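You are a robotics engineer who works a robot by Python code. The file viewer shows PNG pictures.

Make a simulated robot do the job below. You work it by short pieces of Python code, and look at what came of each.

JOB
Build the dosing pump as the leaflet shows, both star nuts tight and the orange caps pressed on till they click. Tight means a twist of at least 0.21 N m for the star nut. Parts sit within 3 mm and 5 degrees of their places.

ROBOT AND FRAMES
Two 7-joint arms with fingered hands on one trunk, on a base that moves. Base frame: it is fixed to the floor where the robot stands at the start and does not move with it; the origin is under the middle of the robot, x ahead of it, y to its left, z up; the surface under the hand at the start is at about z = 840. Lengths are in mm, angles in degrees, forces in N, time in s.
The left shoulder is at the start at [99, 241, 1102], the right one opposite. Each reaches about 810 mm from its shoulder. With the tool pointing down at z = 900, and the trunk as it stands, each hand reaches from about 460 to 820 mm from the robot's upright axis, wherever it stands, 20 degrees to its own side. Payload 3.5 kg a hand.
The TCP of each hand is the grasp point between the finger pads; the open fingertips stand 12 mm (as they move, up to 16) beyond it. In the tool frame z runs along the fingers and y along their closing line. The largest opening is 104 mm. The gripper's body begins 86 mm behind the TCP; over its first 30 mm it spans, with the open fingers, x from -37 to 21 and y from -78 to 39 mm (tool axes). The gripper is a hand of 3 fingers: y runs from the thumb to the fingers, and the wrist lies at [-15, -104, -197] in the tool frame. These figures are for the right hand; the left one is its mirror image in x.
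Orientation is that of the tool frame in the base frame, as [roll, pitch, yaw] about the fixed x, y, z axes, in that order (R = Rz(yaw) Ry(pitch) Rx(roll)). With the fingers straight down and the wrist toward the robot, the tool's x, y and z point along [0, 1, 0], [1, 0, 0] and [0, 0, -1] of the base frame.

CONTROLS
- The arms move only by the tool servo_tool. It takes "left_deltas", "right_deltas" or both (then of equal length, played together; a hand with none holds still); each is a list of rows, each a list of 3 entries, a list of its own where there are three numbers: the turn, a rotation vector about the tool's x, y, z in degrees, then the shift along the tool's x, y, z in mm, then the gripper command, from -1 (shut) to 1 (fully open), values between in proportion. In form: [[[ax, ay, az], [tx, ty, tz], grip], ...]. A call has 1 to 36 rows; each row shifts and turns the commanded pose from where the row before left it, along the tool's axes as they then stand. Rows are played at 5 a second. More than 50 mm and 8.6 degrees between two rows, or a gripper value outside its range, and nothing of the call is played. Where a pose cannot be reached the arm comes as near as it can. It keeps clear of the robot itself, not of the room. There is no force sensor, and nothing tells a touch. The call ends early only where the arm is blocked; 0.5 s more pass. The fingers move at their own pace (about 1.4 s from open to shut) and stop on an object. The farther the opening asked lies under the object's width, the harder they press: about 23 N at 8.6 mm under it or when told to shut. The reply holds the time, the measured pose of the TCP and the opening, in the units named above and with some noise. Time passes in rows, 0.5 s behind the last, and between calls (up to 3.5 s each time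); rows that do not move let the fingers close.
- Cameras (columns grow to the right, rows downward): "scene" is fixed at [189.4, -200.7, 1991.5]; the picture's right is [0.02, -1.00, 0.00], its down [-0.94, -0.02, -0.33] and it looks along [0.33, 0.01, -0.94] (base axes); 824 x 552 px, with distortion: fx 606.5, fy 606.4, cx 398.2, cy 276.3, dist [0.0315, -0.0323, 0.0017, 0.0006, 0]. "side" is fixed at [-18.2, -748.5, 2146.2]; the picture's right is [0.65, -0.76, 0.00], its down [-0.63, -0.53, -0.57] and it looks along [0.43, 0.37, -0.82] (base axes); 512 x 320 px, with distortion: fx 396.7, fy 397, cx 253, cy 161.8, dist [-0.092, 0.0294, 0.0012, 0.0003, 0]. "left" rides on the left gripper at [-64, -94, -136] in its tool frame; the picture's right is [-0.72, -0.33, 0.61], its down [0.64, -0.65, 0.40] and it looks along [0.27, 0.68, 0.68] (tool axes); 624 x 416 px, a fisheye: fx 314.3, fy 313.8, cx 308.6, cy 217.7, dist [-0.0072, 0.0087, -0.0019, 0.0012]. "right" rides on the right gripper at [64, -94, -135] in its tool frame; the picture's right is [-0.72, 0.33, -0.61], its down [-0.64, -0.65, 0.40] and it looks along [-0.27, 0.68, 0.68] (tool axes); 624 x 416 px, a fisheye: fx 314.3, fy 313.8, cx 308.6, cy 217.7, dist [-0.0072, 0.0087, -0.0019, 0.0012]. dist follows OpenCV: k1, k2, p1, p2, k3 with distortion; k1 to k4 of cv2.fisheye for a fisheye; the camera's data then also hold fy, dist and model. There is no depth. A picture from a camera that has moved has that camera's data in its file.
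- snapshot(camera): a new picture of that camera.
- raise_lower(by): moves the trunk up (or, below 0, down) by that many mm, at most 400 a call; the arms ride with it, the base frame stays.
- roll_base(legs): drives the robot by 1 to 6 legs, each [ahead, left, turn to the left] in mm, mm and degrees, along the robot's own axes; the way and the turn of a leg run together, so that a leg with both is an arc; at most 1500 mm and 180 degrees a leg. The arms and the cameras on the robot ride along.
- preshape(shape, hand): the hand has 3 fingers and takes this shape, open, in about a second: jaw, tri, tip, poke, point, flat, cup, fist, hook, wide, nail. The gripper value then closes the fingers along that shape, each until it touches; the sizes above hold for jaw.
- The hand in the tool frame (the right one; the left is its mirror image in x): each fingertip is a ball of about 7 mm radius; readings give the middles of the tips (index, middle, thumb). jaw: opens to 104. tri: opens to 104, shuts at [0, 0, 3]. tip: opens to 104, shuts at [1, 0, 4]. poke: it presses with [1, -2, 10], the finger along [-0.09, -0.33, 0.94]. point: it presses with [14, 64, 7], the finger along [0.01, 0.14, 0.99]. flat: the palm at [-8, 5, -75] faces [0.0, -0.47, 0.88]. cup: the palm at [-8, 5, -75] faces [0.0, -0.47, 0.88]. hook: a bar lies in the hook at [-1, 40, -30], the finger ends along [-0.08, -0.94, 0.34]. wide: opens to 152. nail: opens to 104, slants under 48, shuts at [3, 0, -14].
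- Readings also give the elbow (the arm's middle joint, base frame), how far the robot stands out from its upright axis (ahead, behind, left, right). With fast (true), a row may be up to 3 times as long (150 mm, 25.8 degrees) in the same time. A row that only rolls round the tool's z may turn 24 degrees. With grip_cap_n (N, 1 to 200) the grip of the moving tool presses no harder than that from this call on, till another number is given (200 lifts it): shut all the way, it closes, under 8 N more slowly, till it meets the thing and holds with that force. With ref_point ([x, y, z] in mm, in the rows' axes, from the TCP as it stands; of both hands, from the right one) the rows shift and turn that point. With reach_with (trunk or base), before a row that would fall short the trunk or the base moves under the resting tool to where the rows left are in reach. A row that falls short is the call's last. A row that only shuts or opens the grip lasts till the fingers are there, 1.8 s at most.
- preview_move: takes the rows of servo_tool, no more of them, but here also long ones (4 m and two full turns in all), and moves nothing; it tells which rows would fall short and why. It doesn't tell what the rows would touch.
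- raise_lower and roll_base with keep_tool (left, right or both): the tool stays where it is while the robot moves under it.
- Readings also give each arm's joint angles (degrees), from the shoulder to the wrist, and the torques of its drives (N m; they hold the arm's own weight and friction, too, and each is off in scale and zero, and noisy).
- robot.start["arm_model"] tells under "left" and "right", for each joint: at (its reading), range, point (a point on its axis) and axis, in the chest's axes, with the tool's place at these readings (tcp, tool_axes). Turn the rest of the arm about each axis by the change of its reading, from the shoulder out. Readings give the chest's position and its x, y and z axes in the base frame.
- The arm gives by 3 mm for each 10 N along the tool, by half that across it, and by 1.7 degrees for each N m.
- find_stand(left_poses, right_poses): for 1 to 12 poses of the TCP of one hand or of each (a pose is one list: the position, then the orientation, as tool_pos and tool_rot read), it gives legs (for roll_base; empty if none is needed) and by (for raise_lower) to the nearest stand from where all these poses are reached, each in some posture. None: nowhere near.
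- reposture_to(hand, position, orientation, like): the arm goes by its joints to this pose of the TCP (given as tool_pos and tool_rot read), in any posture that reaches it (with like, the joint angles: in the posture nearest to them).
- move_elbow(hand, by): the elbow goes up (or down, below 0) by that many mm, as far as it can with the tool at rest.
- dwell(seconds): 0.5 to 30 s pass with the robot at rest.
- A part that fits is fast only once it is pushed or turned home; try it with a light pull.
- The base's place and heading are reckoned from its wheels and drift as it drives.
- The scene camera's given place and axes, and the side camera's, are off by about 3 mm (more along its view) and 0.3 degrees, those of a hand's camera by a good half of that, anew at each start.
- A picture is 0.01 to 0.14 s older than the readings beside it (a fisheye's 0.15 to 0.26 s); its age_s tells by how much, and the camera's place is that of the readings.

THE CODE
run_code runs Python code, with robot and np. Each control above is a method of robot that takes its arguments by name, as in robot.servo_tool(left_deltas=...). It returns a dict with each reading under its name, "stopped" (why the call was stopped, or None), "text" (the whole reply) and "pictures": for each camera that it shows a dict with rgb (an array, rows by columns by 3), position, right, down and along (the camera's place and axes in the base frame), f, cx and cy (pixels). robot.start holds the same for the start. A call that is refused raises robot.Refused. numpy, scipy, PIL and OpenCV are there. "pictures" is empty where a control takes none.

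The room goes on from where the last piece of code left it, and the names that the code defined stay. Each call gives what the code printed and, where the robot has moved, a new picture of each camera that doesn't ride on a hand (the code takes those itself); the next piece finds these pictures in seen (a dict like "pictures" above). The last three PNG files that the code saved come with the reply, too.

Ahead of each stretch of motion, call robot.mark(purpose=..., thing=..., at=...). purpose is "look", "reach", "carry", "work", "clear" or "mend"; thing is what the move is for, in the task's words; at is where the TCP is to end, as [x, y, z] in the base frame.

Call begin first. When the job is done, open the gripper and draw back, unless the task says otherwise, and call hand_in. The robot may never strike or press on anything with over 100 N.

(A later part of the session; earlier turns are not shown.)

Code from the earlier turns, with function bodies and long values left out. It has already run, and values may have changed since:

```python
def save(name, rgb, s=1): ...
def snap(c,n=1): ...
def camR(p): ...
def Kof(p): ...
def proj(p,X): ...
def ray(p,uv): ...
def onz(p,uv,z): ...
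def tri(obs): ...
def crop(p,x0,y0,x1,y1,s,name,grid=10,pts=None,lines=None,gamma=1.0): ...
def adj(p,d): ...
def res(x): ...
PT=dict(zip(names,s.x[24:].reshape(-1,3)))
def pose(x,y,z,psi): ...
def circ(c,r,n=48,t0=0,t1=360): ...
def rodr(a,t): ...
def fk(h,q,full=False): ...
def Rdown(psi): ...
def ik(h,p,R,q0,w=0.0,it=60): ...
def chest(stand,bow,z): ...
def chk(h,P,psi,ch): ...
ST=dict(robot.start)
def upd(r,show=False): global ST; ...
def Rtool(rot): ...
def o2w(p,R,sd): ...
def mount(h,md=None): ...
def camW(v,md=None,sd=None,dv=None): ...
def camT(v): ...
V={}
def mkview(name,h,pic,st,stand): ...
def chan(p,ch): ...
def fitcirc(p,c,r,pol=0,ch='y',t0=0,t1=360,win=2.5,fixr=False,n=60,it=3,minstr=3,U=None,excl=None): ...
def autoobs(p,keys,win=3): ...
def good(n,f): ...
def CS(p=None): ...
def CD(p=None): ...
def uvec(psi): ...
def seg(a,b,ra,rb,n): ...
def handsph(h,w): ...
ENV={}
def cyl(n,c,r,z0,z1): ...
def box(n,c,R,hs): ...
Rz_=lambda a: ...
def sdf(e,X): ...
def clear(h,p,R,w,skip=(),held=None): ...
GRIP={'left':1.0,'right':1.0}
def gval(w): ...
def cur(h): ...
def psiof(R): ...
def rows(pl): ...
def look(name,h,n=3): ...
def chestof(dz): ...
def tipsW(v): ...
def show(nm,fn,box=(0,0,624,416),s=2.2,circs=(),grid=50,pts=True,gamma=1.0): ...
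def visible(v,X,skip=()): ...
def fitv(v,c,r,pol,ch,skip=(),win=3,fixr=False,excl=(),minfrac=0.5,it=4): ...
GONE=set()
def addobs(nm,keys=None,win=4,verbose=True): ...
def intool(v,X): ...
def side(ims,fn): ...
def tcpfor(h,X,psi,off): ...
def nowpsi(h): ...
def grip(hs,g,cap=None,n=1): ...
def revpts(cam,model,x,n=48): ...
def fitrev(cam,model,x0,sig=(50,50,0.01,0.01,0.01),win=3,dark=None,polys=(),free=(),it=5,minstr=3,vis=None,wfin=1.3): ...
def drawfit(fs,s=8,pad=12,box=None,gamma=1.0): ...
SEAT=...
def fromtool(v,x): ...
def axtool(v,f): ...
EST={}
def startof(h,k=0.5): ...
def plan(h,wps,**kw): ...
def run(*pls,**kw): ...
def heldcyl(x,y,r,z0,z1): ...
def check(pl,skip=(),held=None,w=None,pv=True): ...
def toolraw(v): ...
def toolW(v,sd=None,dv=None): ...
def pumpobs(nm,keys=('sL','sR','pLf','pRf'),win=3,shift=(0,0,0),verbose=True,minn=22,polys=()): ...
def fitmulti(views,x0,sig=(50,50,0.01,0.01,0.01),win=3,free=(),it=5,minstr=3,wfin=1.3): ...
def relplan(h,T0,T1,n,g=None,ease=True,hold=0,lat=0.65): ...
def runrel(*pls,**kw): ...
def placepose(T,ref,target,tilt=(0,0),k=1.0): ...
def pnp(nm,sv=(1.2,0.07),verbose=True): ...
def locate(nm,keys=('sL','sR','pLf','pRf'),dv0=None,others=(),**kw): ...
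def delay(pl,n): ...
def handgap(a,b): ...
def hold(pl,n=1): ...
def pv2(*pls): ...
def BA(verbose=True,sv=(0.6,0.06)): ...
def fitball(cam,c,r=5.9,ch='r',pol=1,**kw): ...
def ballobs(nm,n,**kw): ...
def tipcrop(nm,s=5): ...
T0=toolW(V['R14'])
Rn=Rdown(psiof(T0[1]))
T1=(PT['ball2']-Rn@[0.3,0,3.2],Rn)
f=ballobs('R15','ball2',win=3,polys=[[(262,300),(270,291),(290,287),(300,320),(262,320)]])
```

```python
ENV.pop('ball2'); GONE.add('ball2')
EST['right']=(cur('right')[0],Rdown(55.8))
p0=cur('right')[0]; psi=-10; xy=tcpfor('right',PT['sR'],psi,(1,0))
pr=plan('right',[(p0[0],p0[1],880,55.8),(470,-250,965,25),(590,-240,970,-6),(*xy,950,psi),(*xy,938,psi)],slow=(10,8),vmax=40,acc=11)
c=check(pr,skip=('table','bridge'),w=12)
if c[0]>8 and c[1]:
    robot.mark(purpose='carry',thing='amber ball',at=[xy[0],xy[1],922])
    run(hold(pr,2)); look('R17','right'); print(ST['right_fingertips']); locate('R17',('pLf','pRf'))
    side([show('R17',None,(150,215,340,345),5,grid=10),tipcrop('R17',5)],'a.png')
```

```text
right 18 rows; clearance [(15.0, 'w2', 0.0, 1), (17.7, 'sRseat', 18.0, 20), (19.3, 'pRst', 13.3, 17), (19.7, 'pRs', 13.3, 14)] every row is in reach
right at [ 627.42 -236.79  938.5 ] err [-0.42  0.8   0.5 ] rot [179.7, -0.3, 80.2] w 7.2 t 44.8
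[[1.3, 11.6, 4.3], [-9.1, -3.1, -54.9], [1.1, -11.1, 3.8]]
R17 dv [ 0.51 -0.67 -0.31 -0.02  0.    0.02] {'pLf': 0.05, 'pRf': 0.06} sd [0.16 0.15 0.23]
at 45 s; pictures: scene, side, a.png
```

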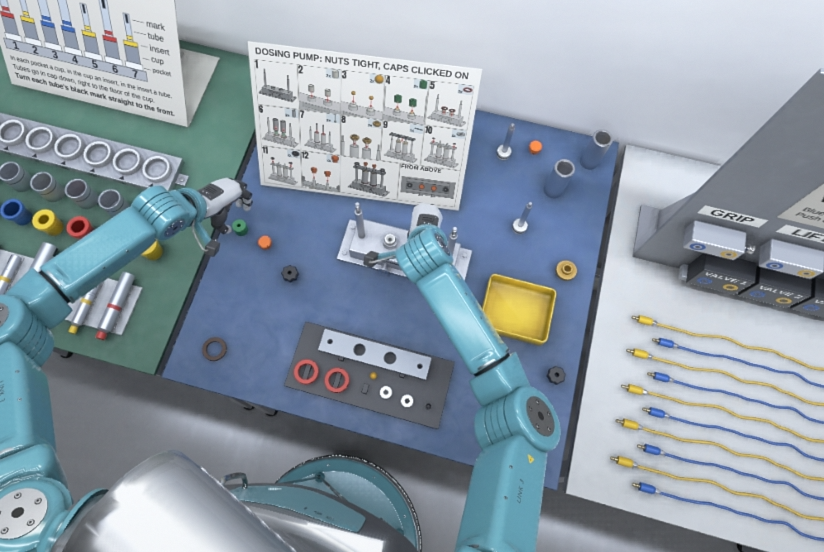

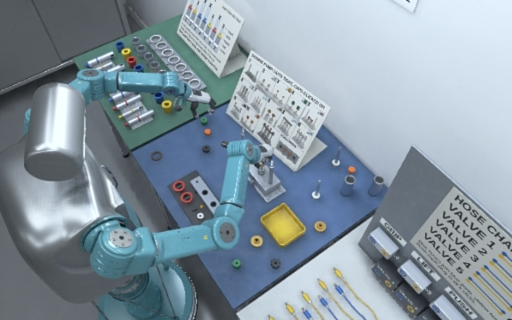

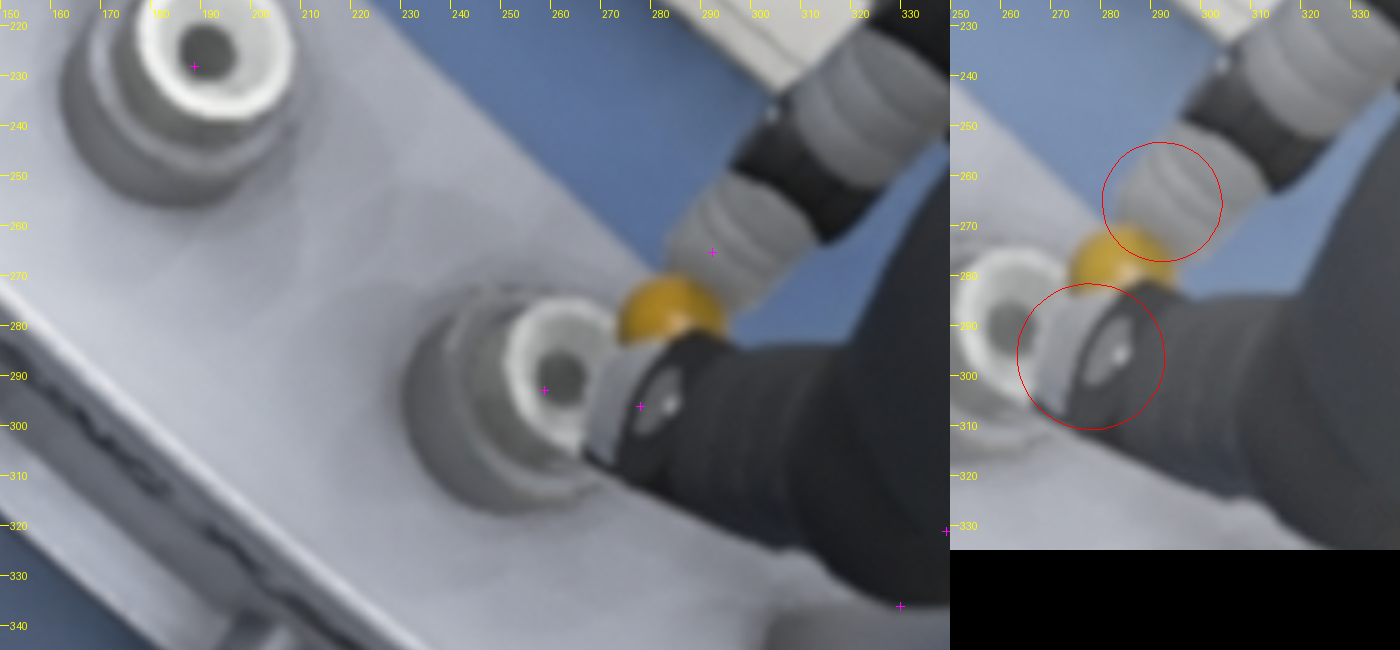

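```python
c=camW(V['R17'])
fb=fitball(c,fromtool('R17',(1.3,0,3.8)),r=6.1,polys=[[(262,284),(285,279),(300,281),(300,320),(262,320)]],sig=(20,20,.3,.01,.01)); B=fb['x'][:3]; print(intool('R17',B),fb['rms'],fb['n'])
SE={}
for n in ('sL','sR'):
    f=fitmulti([dict(cam=c,model=SEAT[:3],polys=[[(270,270),(300,270),(300,320),(264,320),(266,290)]])],np.r_[PT[n]+[0,0,7.3],0,0],sig=(1,1,3,1.5,1.5)); SE[n]=f['x'][:3]; print(n,f['x'][:3]-PT[n],f['x'][3:],f['sd'],f['rms'],f['n'])
T0=toolW(V['R17']); T1=placepose(T0,B,np.r_[SE['sR'][:2],PT['sR'][2]+7.3+7.4]); print(T1[0]-T0[0])
runrel(relplan('right',T0,T1,3))
robot.mark(purpose='clear',thing='amber ball',at=[388,-152,858])
grip(['right'],gval(26),n=2)
look('R18','right'); show('R18','a.png',(150,190,340,335),6,grid=10)
```

```text
[ 1.57 -0.92  3.85] 0.21 [22]
sL [ 0.28 -0.13  8.  ] [-0.27 -1.19] [0.36 0.07 0.64 0.58 0.55] 0.1 [24, 24, 48]
sR [ 0.79 -0.16  7.54] [-0.38 -1.02] [0.48 0.42 1.   0.82 0.66] 0.11 [6, 20, 35]
[  1.69  -0.98 -16.36]
right at [ 629.02 -237.09  922.5 ] moved [  1.6  -0.3 -16. ] asked [  1.69  -0.98 -16.36] rot [179.8, -0.2, 80.2] w 6.6 t 45.6
right w 23.6 [[-0.1, 21.1, 4.8], [-8.1, -4.6, -47.5], [0.3, -20.6, 3.6]] [ 629.12 -237.19  923.  ] [179.7, -0.2, 80.2] t 47.4
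at 47 s; pictures: scene, side, a.png
```

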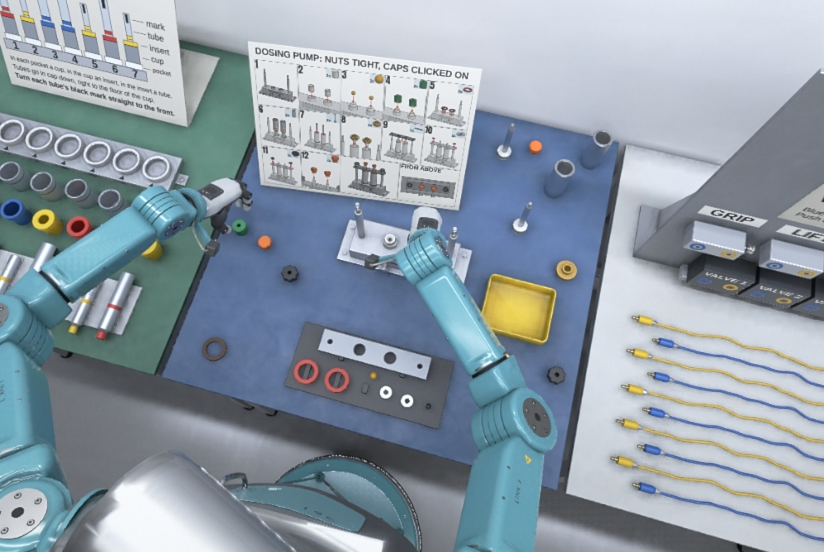

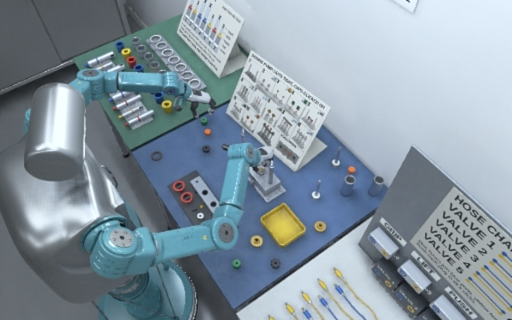

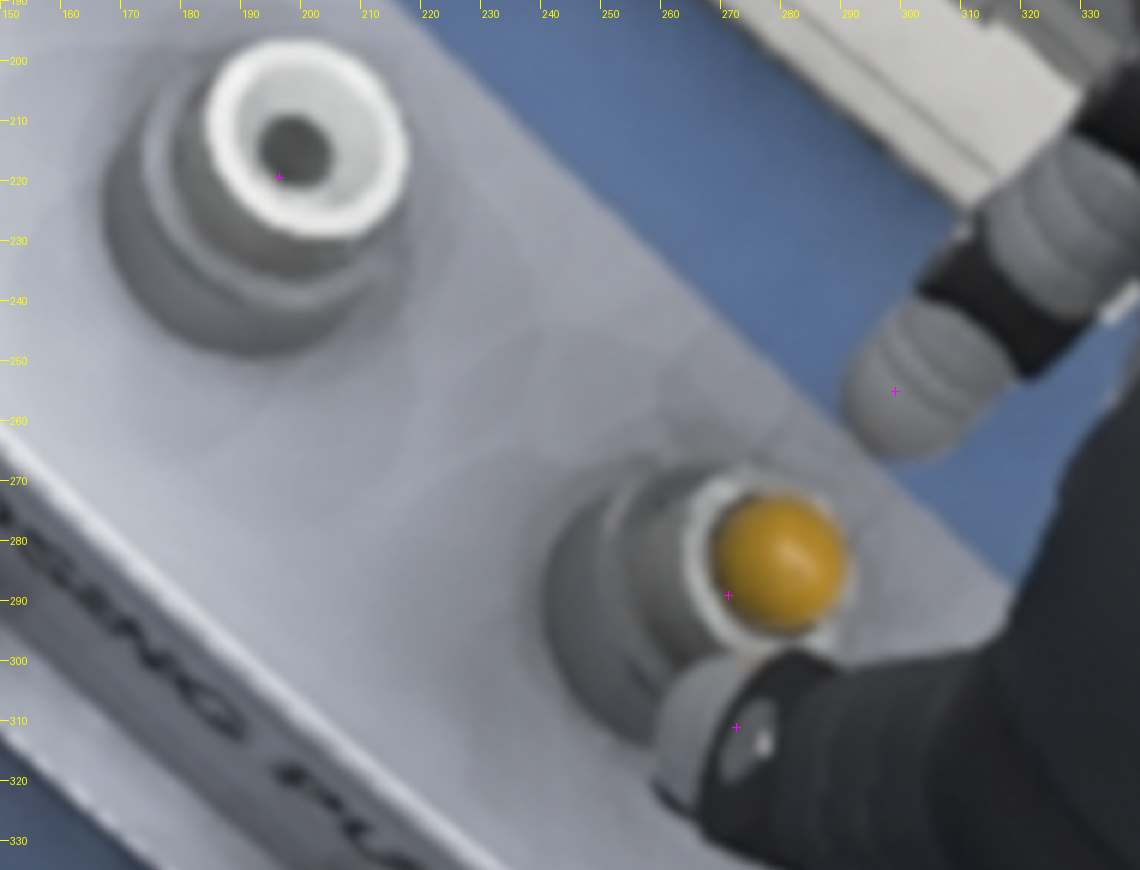

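```python
ENV.pop('sRseat'); cyl('sRseat',PT['sR'],10,902,919)
p0=cur('right')[0]; a=PT['ball1']; psi=74
pr=plan('right',[(p0[0],p0[1],945,-10),(560,-218,965,8),(420,-162,925,66),(a[0],a[1],897,psi),(a[0],a[1],884,psi)],g=gval(29),slow=(10,10))
c=check(pr,skip=('table','sRseat','sR'))
if c[0]>4 and c[1]:
    robot.mark(purpose='reach',thing='amber ball',at=[a[0],a[1],857])
    run(hold(pr,2)); look('R19','right'); print(ST['right_fingertips'],ST['right_joint angles'])
    addobs('R19',['w1','w2','ring1','ring2'],win=4); f=ballobs('R19','ball1',win=4,polys=[[(264,300),(272,292),(290,288),(290,320),(264,320)]]); pnp('R19'); print(intool('R19',PT['ball1']))
    show('R19','a.png')
```

```text
right 18 rows; clearance [(7.2, 'bridge', 18.0, 10), (15.0, 'pRst', 0.0, 31), (17.7, 'ball1', 18.0, 0), (19.6, 'w1', 18.0, 20)] every row is in reach
right at [ 385.73 -152.54  883.4 ] err [-2.4   0.05 -0.6 ] rot [-179.9, 0.0, 163.9] w 25.2 t 51.5
[[-0.1, 22.1, 5.3], [-8.7, -4.1, -47.2], [0.4, -20.9, 3.3]] [45.9, 35.4, -67.7, 108.3, 66.2, -58.8, -25.7]
   R19 w1 [0.4 0.1] [0.25 0.03] r 11.2 0.1 60 
   R19 w2 [ 0.6 -0.1] [0.27 0.15] r 11.15 0.09 60 
   R19 ring1 [-0.1  0.1] [-0.03 -0.19] r 23.1 0.11 60 
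   R19 ring2 [0.1 0.3] [ 0.13 -0.17] r 23.01 0.19 60 
   R19 ball1 [ 0.04 -0.2   0.  ] [0.23] 0.09 [31]
R19 dv [-0.33 -0.14  0.41 -0.01 -0.01 -0.03] {'w1': 0.09, 'w2': 0.09, 'ring1': 0.16, 'ring2': 0.04, 'ball1': 0.26} sd [0.1  0.09 0.22]
[-2.2   0.74 30.16]
at 52 s; pictures: scene, side, a.png
```

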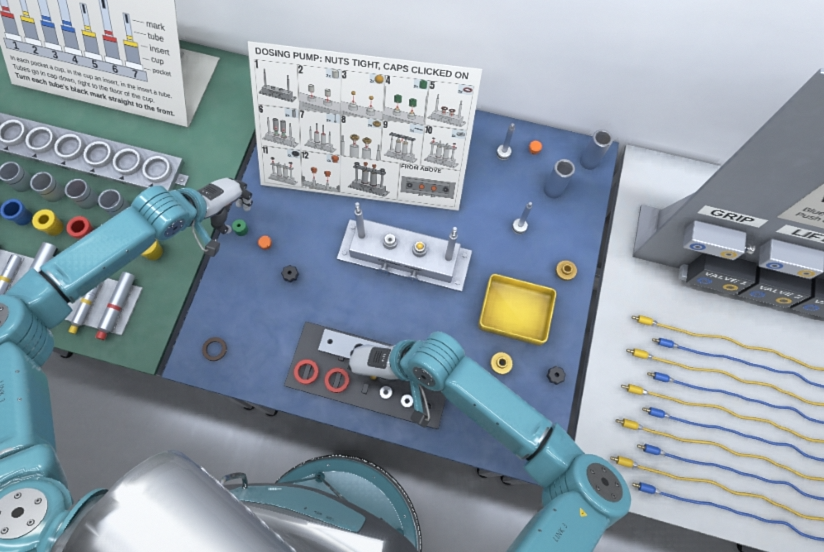

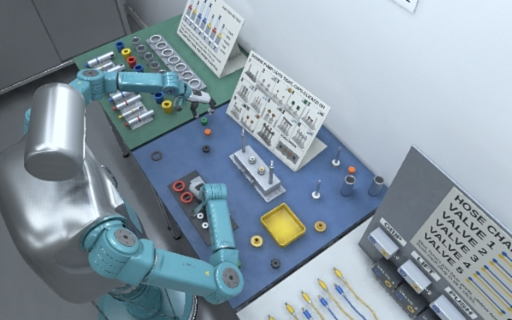

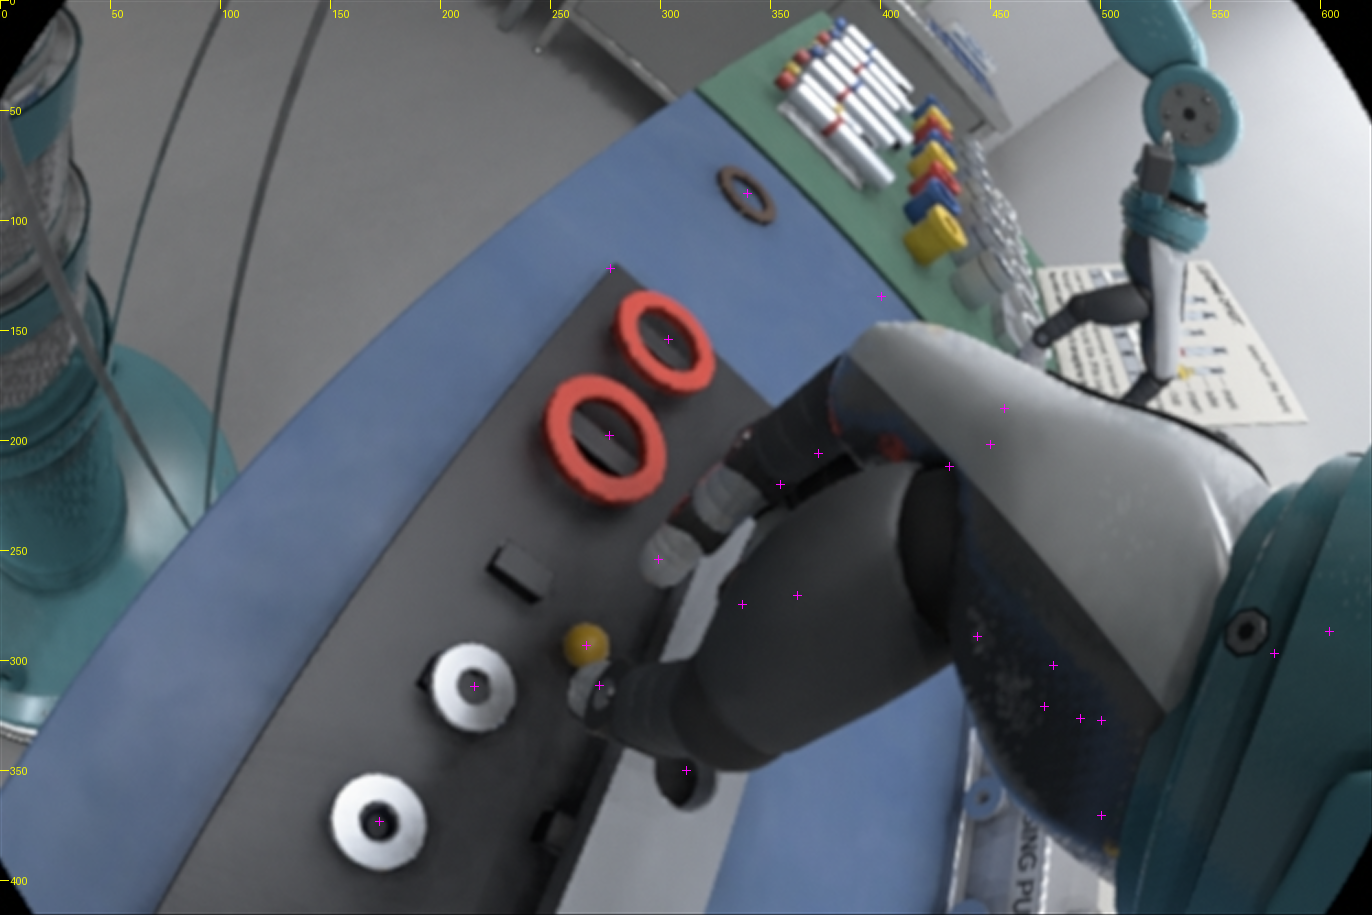

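```python
T0=toolW(V['R19']); Rn=Rdown(psiof(T0[1])); T1=(PT['ball1']-Rn@[-0.3,-0.3,3.4],Rn)
runrel(relplan('right',T0,T1,4,hold=2))
look('R20','right'); V['R20']['dv']=V['R19']['dv']; addobs('R20',['w1','w2','ring2','ring1'],win=3,verbose=False); f=ballobs('R20','ball1',win=3,polys=[[(262,300),(270,293),(290,290),(300,320),(262,320)]]); pnp('R20'); b=intool('R20',PT['ball1']); print(b)
a=tipcrop('R20',7)
if abs(b[0]+0.3)<1.3 and abs(b[1])<1.8 and abs(b[2]-3.4)<1.3:
    grip(['right'],-1,4,n=4); look('R21','right'); side([a,tipcrop('R21',7)],'a.png')
else: a.save('a.png')
```

```text
right at [ 390.03 -152.74  858.1 ] moved [  4.3  -0.2 -25.3] asked [  2.09   0.42 -26.76] rot [-179.9, 0.0, 163.9] w 28.6 t 53.1
   R20 ball1 [ 1.03 -0.5   0.  ] [0.22] 0.13 [40]
R20 dv [-1.46  0.27  0.14 -0.01 -0.02 -0.08] {'w1': 0.22, 'w2': 0.08, 'ring2': 0.26, 'ring1': 0.22, 'ball1': 0.47} sd [0.09 0.09 0.2 ]
[ 0.35 -0.27  4.32]
right w 6.1 [[1.0, 11.3, 4.1], [-7.4, -3.3, -52.3], [0.5, -11.9, 3.5]] [ 390.03 -152.44  858.3 ] [-180.0, 0.0, 163.9] t 54.8
at 55 s; pictures: scene, side, a.png
```

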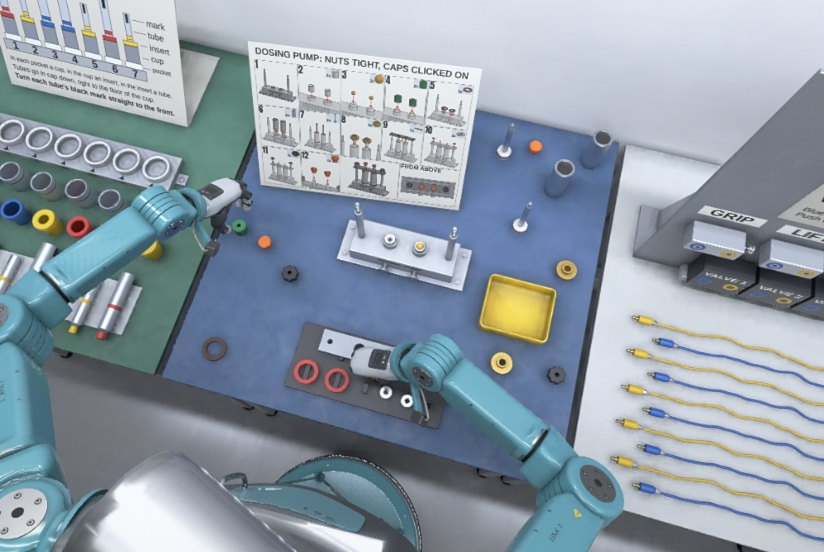

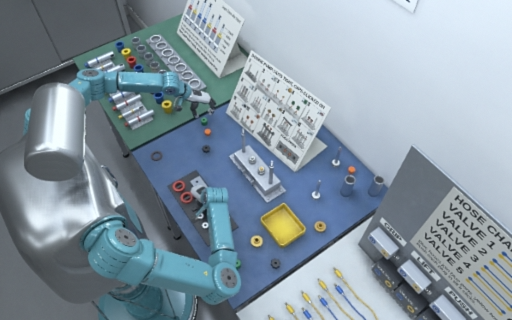

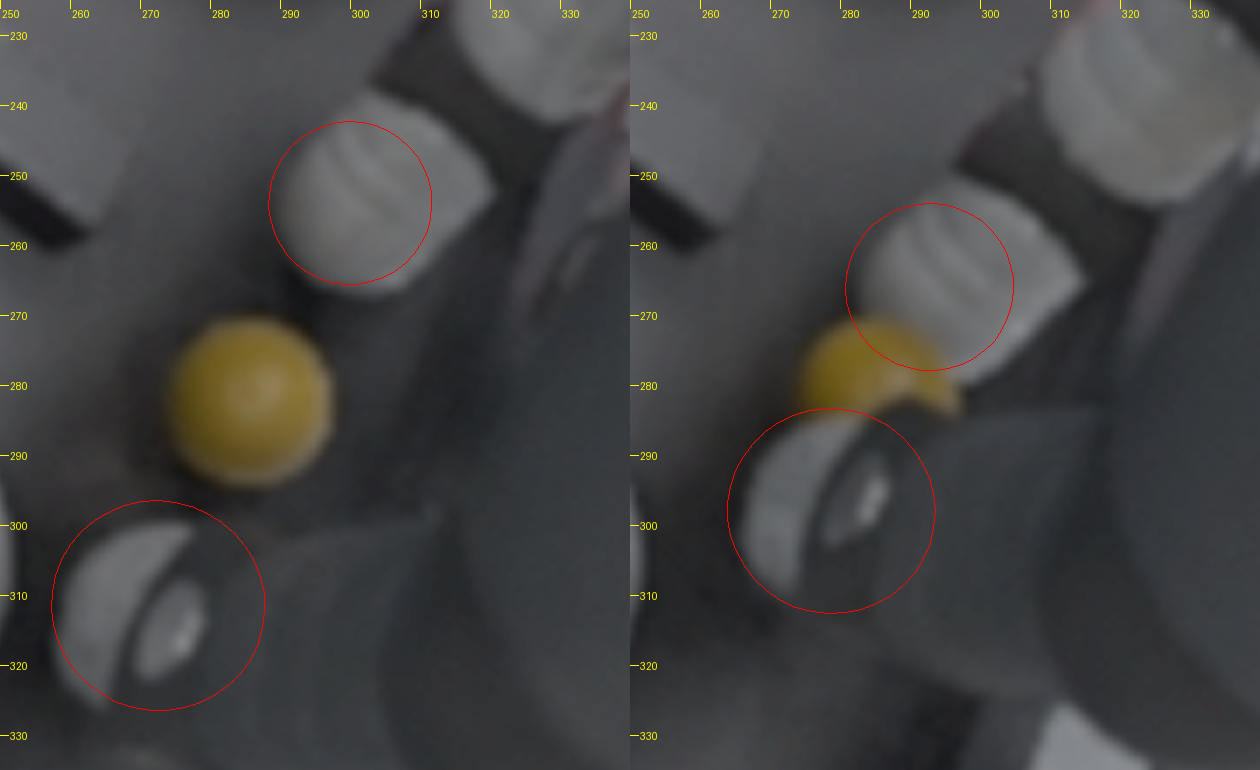

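```python
ENV.pop('ball1'); GONE.add('ball1')
p0=cur('right')[0]; psi=-8; xy=tcpfor('right',PT['sL'],psi,(1.3,-0.8))
pr=plan('right',[(p0[0],p0[1],885,73.9),(490,-165,965,35),(600,-175,972,-3),(*xy,950,psi),(*xy,938,psi)],slow=(10,8),vmax=40,acc=11)
c=check(pr,skip=('table','bridge'),w=12)
if c[0]>8 and c[1]:
    robot.mark(purpose='carry',thing='amber ball',at=[xy[0],xy[1],922])
    run(hold(pr,2)); look('R22','right'); locate('R22',('pLf','pRf'))
    c=camW(V['R22'])
    fb=fitball(c,fromtool('R22',(1.3,-0.8,4)),r=6.1,polys=[[(262,284),(285,279),(300,281),(300,320),(262,320)]],sig=(20,20,.3,.01,.01)); B=fb['x'][:3]; print(intool('R22',B),fb['rms'],fb['n'])
    f=fitmulti([dict(cam=c,model=SEAT[:3],polys=[[(270,270),(300,270),(300,320),(264,320),(266,290)]])],np.r_[PT['sL']+[0,0,7.5],0,0],sig=(2,2,.3,.5,.5)); print(f['x'][:3]-PT['sL'],f['rms'],f['n'],B-f['x'][:3])
    show('R22','a.png')
```

```text
right 20 rows; clearance [(11.6, 'w1', 0.0, 21), (17.6, 'sLseat', 20.0, 20), (21.1, 'ring2', 0.0, 1), (23.2, 'sL', 20.0, 0)] every row is in reach
right at [ 643.66 -179.87  936.9 ] err [ 0.07  0.12 -1.1 ] rot [179.9, 0.1, 82.0] w 6.1 t 59.3
R22 dv [ 0.82 -0.07  0.8  -0.01 -0.    0.01] {'pLf': 0.01, 'pRf': 0.04} sd [0.17 0.15 0.28]
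[ 1.09 -1.15  4.05] 0.2 [20]
[ 0.46 -0.33  7.53] 0.1 [5, 21, 23] [ 0.69  0.85 22.26]
at 59 s; pictures: scene, side, a.png
```

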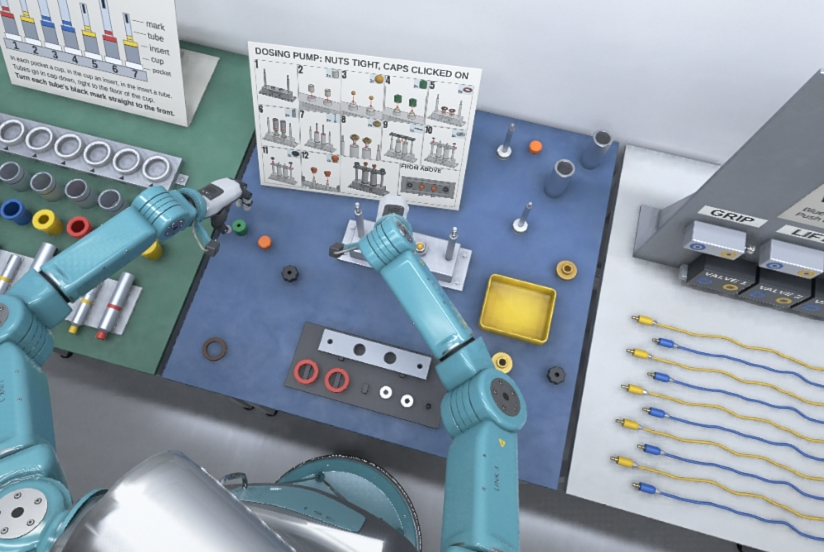

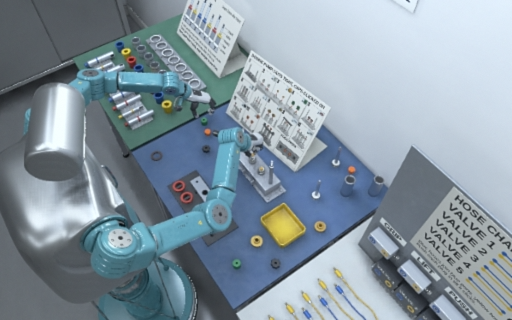

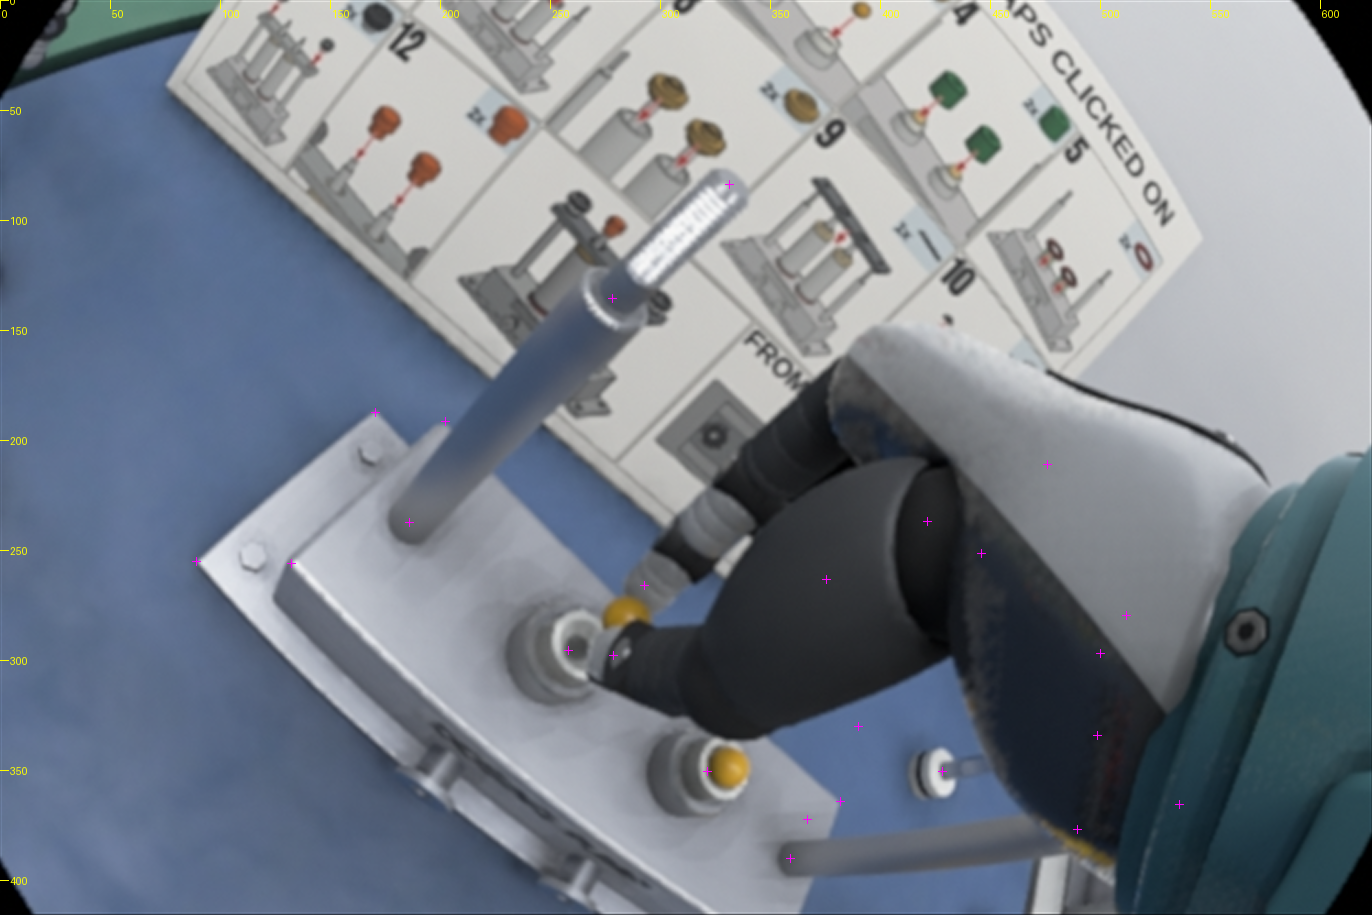

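```python
T0=toolW(V['R22']); T1=placepose(T0,B,np.r_[f['x'][:2],PT['sL'][2]+7.3+7.2])
runrel(relplan('right',T0,T1,3))
robot.mark(purpose='clear',thing='amber ball',at=[400,-340,960])
grip(['right'],gval(26),n=2)
look('R23','right'); show('R23','a.png',(220,230,380,380),6,grid=10)
ENV.pop('sLseat'); cyl('sLseat',PT['sL'],10,902,919)
```

```text
right at [ 643.16 -180.47  923.5 ] moved [ -0.5  -0.6 -13.4] asked [ -0.69  -0.85 -15.29] rot [179.9, 0.2, 82.0] w 6.1 t 60.2
right w 22.9 [[0.4, 20.6, 4.6], [-8.5, -4.5, -46.9], [-0.5, -21.3, 2.8]] [ 643.06 -180.37  923.8 ] [179.9, 0.2, 82.0] t 62.0
at 62 s; pictures: scene, side, a.png
```

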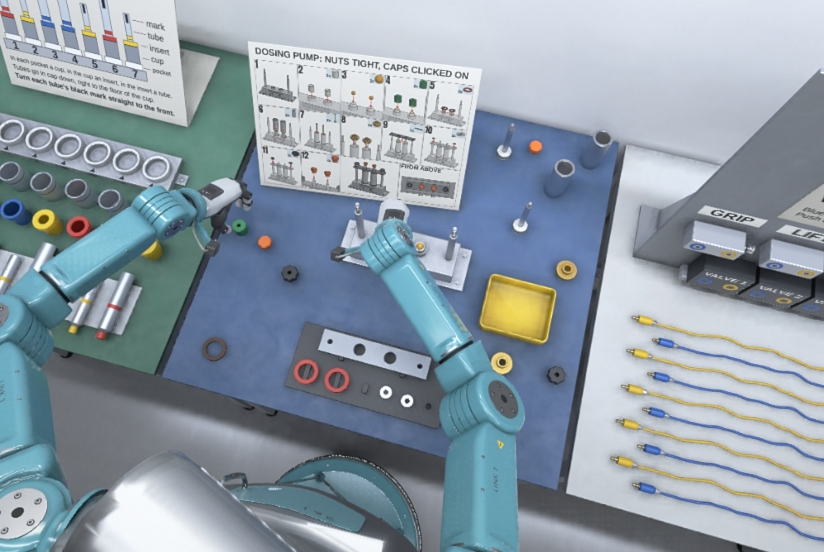

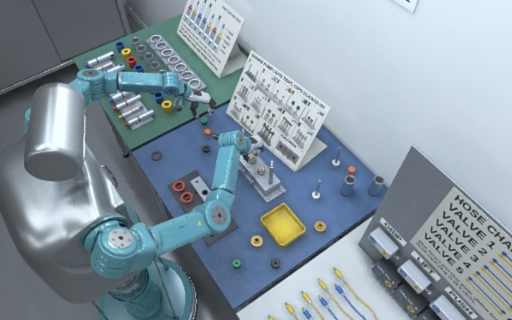

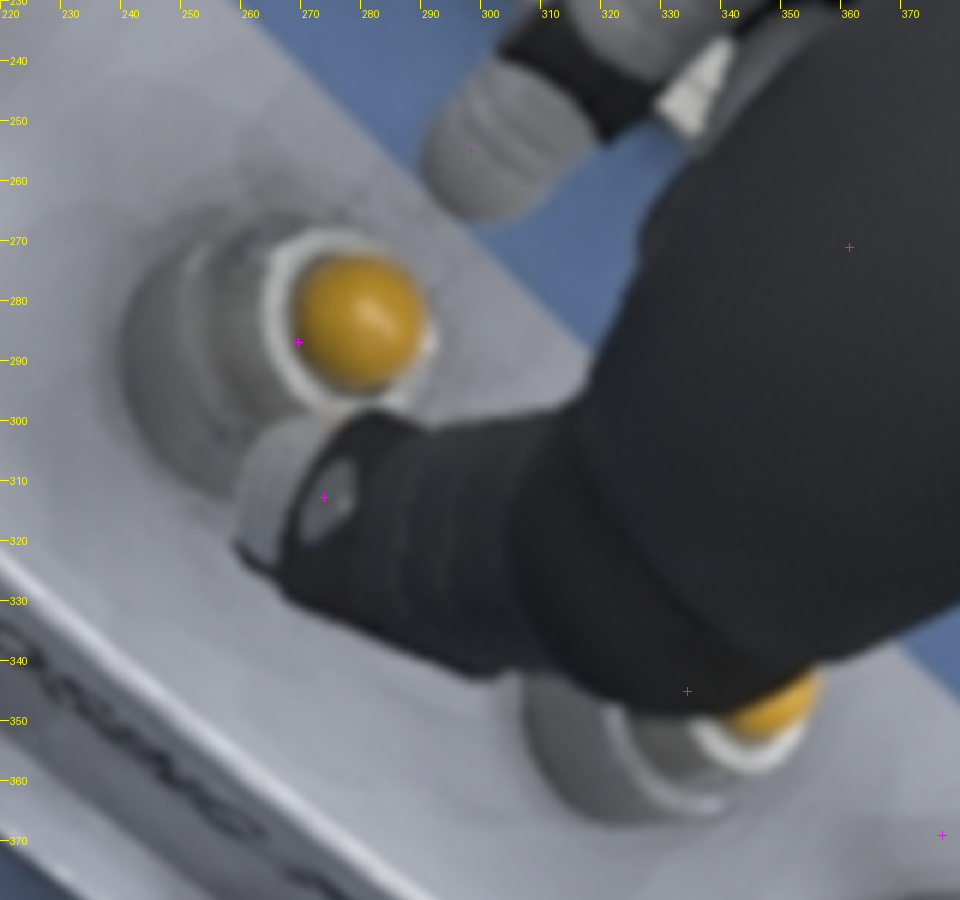

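```python
p0=cur('right')[0]; a=PT['greenR']; psi=34; xy=tcpfor('right',a,psi,(-2.4,-1.2))
pr=plan('right',[(p0[0],p0[1],948,-8),(560,-190,975,-2),(350,-370,950,30),(*xy,912,psi)])
c=check(pr,skip=('table','sLseat','sL'))
T0=toolW(V['L13']); Rn=Rdown(-28); T1=(PT['greenL']-Rn@[2.4,-1.2,-1.0],Rn)
pl=delay(relplan('left',T0,T1,6),8)
if c[0]>8 and c[1]:
    robot.mark(purpose='reach',thing='green cages',at=[xy[0],xy[1],865])
    run(hold(pr,1),pl); EST['left']=(cur('left')[0],Rn)
    upd(robot.preshape(shape='jaw',hand='right')); GRIP['right']=1.0
    look('L24','left'); look('R24','right'); show('L24','a.png'); show('R24','b.png')
```

```text
right 17 rows; clearance [(21.8, 'block', 0.0, 0), (36.0, 'pLs', 0.0, 9), (36.1, 'sR', 0.0, 10), (36.2, 'pLst', 0.3, 30)] every row is in reach
right at [ 308.48 -394.72  910.6 ] err [ 0.01 -1.02 -1.4 ] rot [-179.9, -0.3, 123.8] w 22.9 t 65.8
left at [684.84 126.67 864.2 ] err [-1.3   0.54 -0.28] rot [-179.7, 0.1, 62.0] w 40.3 t 65.8
at 67 s; pictures: scene, side, a.png, b.png
```

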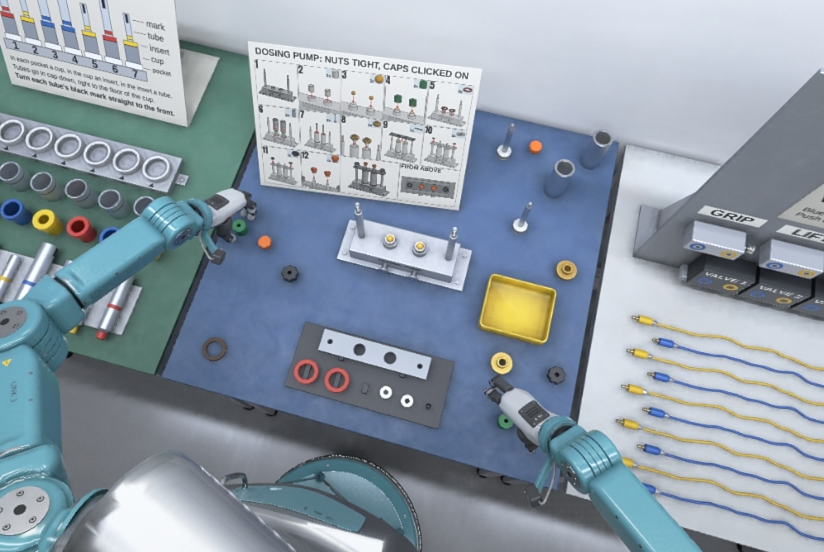

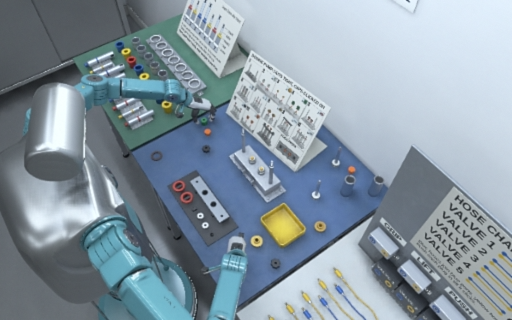

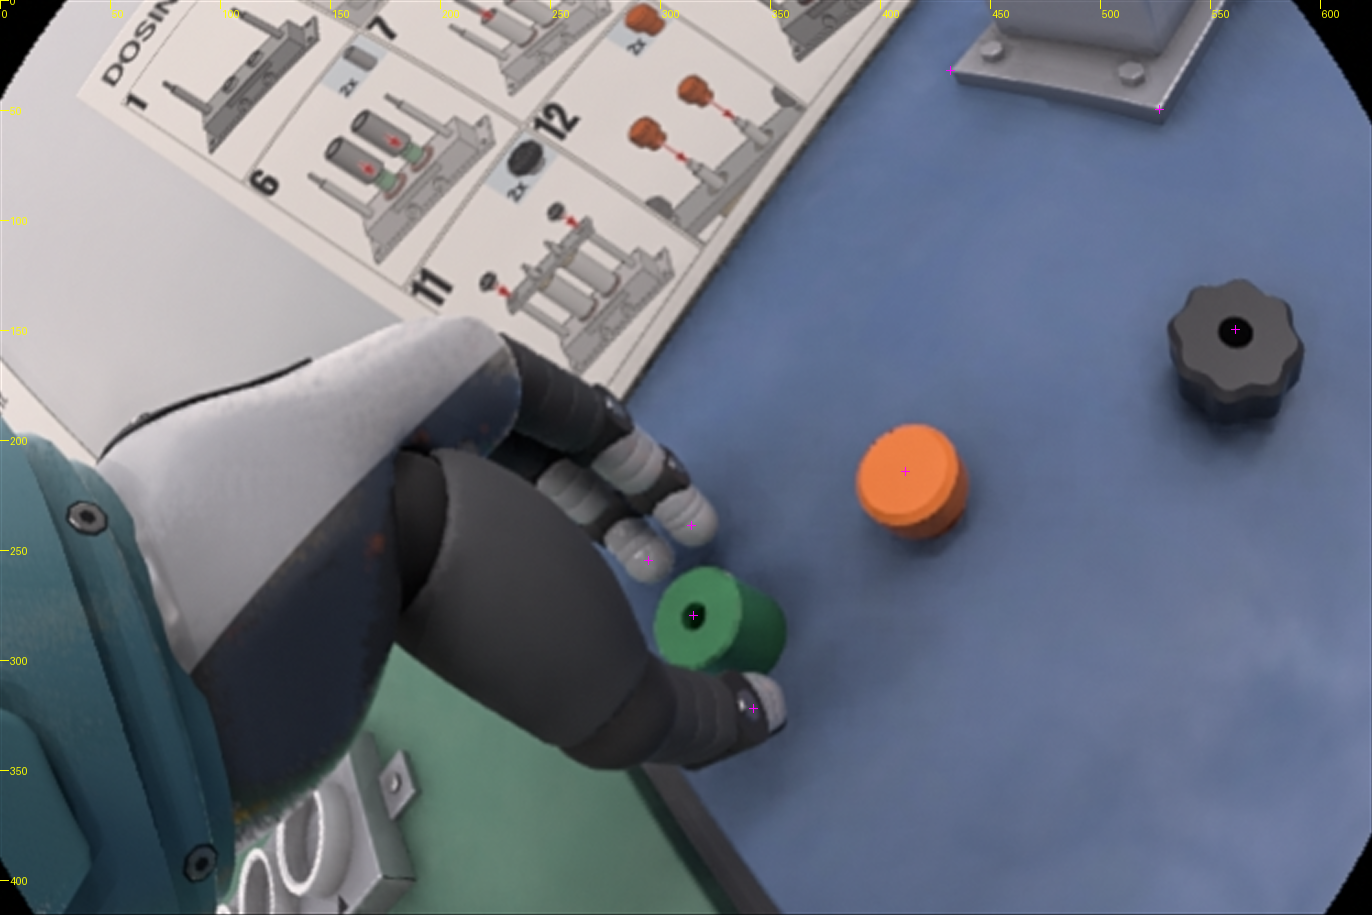

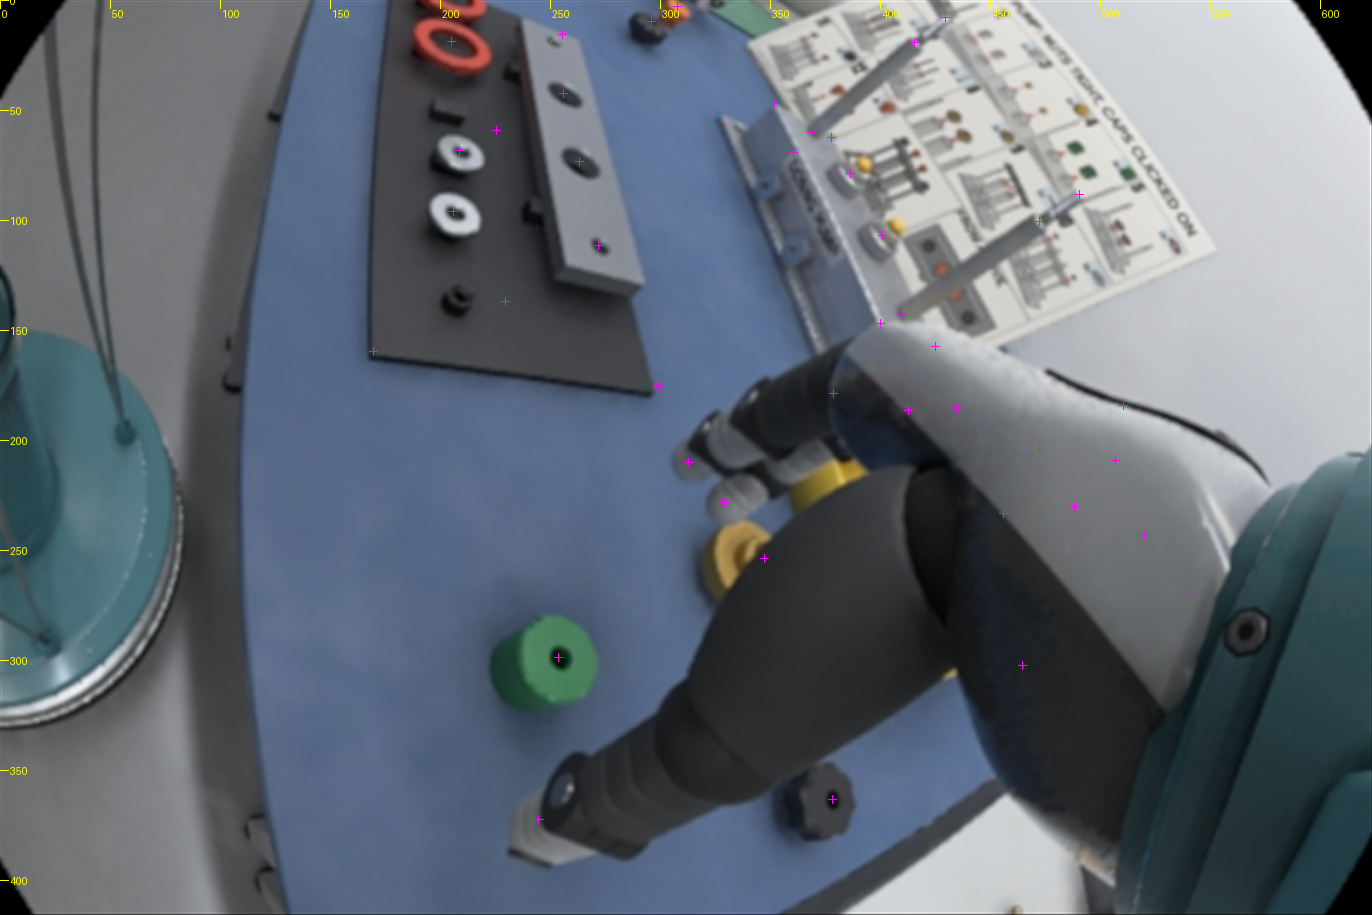

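```python
CAGE=[('c',3.7,0,-1,'G','all'),('c',13.3,-1,1,'g','far'),('c',13.0,-1,1,'G','near'),('c',13.3,-23,1,'g','near'),('s',13.3,-21,-3,1,'g')]
ims=[]
for nm,n in (('L24','greenL'),('R24','greenR'),('L13','greenL')):
    v=V[nm]
    f=fitmulti([dict(cam=camW(v),model=CAGE,vis=lambda X: visible(v,X,(n,)))],np.r_[PT[n],0,0],free=[(0,'r'),((1,3,4),'r'),(2,'r'),((1,2),'z'),(3,'z')],win=3)
    print(nm,f['x'][:3]-PT[n],f['ex'],f['rms'],f['n']); ims.append(drawfit(f['per'][0],6)); v['obs'][n]=tuple(proj(camW(v),f['x'][:3])[0])
side(ims,'a.png')
addobs('L24',['nutL']); addobs('R24',['w1','w2','nutR','b4','b3']); pumpobs('R24',('pLf','pRf'))
V['L13']['obs'].pop('capL',None)
BA(2)
print(intool('L24',PT['greenL']),intool('R24',PT['greenR']),PT['greenL'],PT['sL'],PT['pLf'])
```

```text
L24 [0.07 0.18 0.  ] [ 0.02  0.22  1.07  0.28 -0.87] 0.15 [48, 18, 17, 17, 12]
R24 [ 0.58 -0.14  0.  ] [-0.16  0.21  0.72  0.11 -0.66] 0.11 [48, 24, 19, 24, 24]
L13 [ 0.11 -0.09  0.  ] [ 0.    0.25  0.85  0.04 -0.86] 0.11 [48, 17, 19, 24, 15]
   L24 nutL [0.  0.9] [-0.1   0.51] r 4.15 0.0 60 
   R24 w1 [0.8 0.5] [ 0.73 -0.6 ] r 11.52 0.1 60 
   R24 w2 [0.8 0.5] [ 0.67 -0.55] r 11.59 0.13 60 
   R24 b4 [0.4 0.5] [ 0.27 -0.57] r 3.96 0.17 60 
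   R24 b3 [0.5 0.4] [ 0.4  -0.61] r 10.69 0.19 60 
   R24 pLf [0.7  0.31] [0.53 0.34] 0.17 [24, 16] REJ
ML [ 1.11 -0.62  0.54 -0.05 -0.01 -0.09] +- [0.51 0.53 1.03] MR [-2.63  3.04 -0.89  0.04 -0.09 -0.19] +- [0.36 0.36 1.03] SD {1: array([-0.41,  0.65,  0.06])}
R22 2 rms 0.05 [ 0.56  0.02  0.61 -0.01 -0.    0.  ] []
L24 2 rms 0.08 [-0.09 -0.2   0.1  -0.01  0.01  0.03] []
R24 5 rms 0.06 [-0.38  0.07  0.23  0.    0.    0.02] []
[ 3.07 -0.46 -1.04] [-2.    0.65 45.68] [686.08 129.25 865.71] [ 643.1  -178.01  903.9 ] [ 657.74 -121.89  891.56]
at 67 s; pictures: a.png
```

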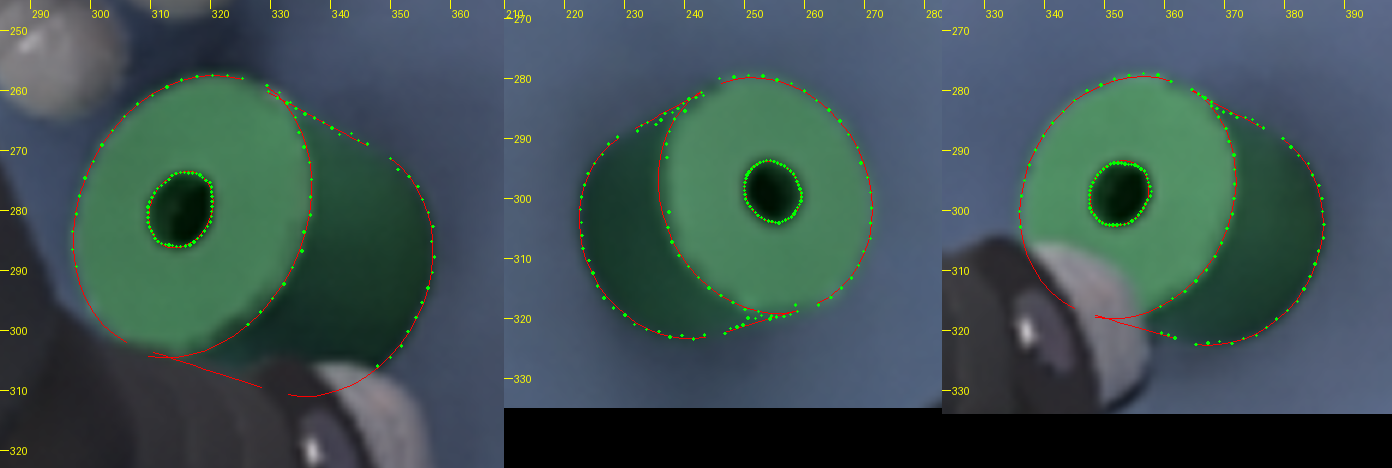

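```python
CAGE=[('c',3.7,0,-1,'G','all'),('c',13.5,-0.8,1,'g','far'),('c',13.9,-0.8,1,'G','near'),('c',13.5,-23.8,1,'g','near'),('s',13.5,-21,-3,1,'g')]
T0=toolW(V['R24']); Rn=Rdown(psiof(T0[1])); T1=(PT['greenR']-Rn@[-2.5,-1.0,-1.0],Rn)
pr=relplan('right',T0,T1,6,g=gval(40),hold=2); pr['gs']=np.r_[np.linspace(1,gval(40),5)[1:],[gval(40)]*4]
runrel(pr)
look('R25','right'); v=V['R25']; v['dv']=V['R24']['dv']
f=fitmulti([dict(cam=camW(v),model=CAGE,vis=lambda X: visible(v,X,('greenR',)))],np.r_[PT['greenR'],0,0]); v['obs']['greenR']=tuple(proj(camW(v),f['x'][:3])[0]); addobs('R25',['w1','w2','nutR'],verbose=False); pnp('R25'); b=intool('R25',PT['greenR']); print(b,f['rms'])
if abs(b[0]+2.5)<1.5 and abs(b[1]+1)<2:
    grip(['left','right'],-1,7,n=5)
    look('R26','right'); look('L26','left')
    ims=[]; HOLD={}
    for nm,pv_,n in (('R26','R25','greenR'),('L26','L24','greenL')):
        v=V[nm]; v['dv']=V[pv_]['dv']
        f=fitmulti([dict(cam=camW(v),model=CAGE,dark=0,vis=lambda X: visible(v,X,(n,)))],np.r_[PT[n],0,0],sig=(20,20,.4,5,5),win=6,it=7); print(nm,intool(nm,f['x'][:3]),axtool(nm,f),f['rms'],f['n']); ims.append(drawfit(f['per'][0],8))
        HOLD[v['hand']]=intool(nm,f['x'][:3])
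    side(ims,'a.png')
```

```text
right at [ 307.6  -391.67  864.3 ] moved [ -0.9   3.1 -46.3] asked [  0.83   1.55 -46.7 ] rot [-179.8, 0.3, 123.9] w 39.9 t 71.1
R25 dv [ 0.26 -0.02  0.16  0.07 -0.02 -0.09] {'greenR': 0.12, 'w1': 0.12, 'w2': 0.08} sd [0.25 0.11 0.29]
[-3.54 -1.66 -0.61] 0.15
left w 18.3 [[-6.0, 13.3, 5.2], [10.9, 17.2, 3.8], [0.7, -19.9, 3.5]] [684.93 126.75 864.3 ] [-179.7, 0.1, 62.0] t 72.8
right w 19.6 [[6.1, 15.3, 3.7], [-12.2, 16.5, 3.8], [0.0, -18.9, 2.6]] [ 307.6  -391.77  864.4 ] [-179.8, 0.3, 123.9] t 72.8
R26 [-3.75 -0.09 -0.75] [1.06 0.93] 0.1 [48, 5, 11, 14, 12]
L26 [ 4.13 -1.06 -1.39] [-1.08  0.62] 0.15 [33, 5, 11, 14, 12]
at 73 s; pictures: scene, side, a.png
```

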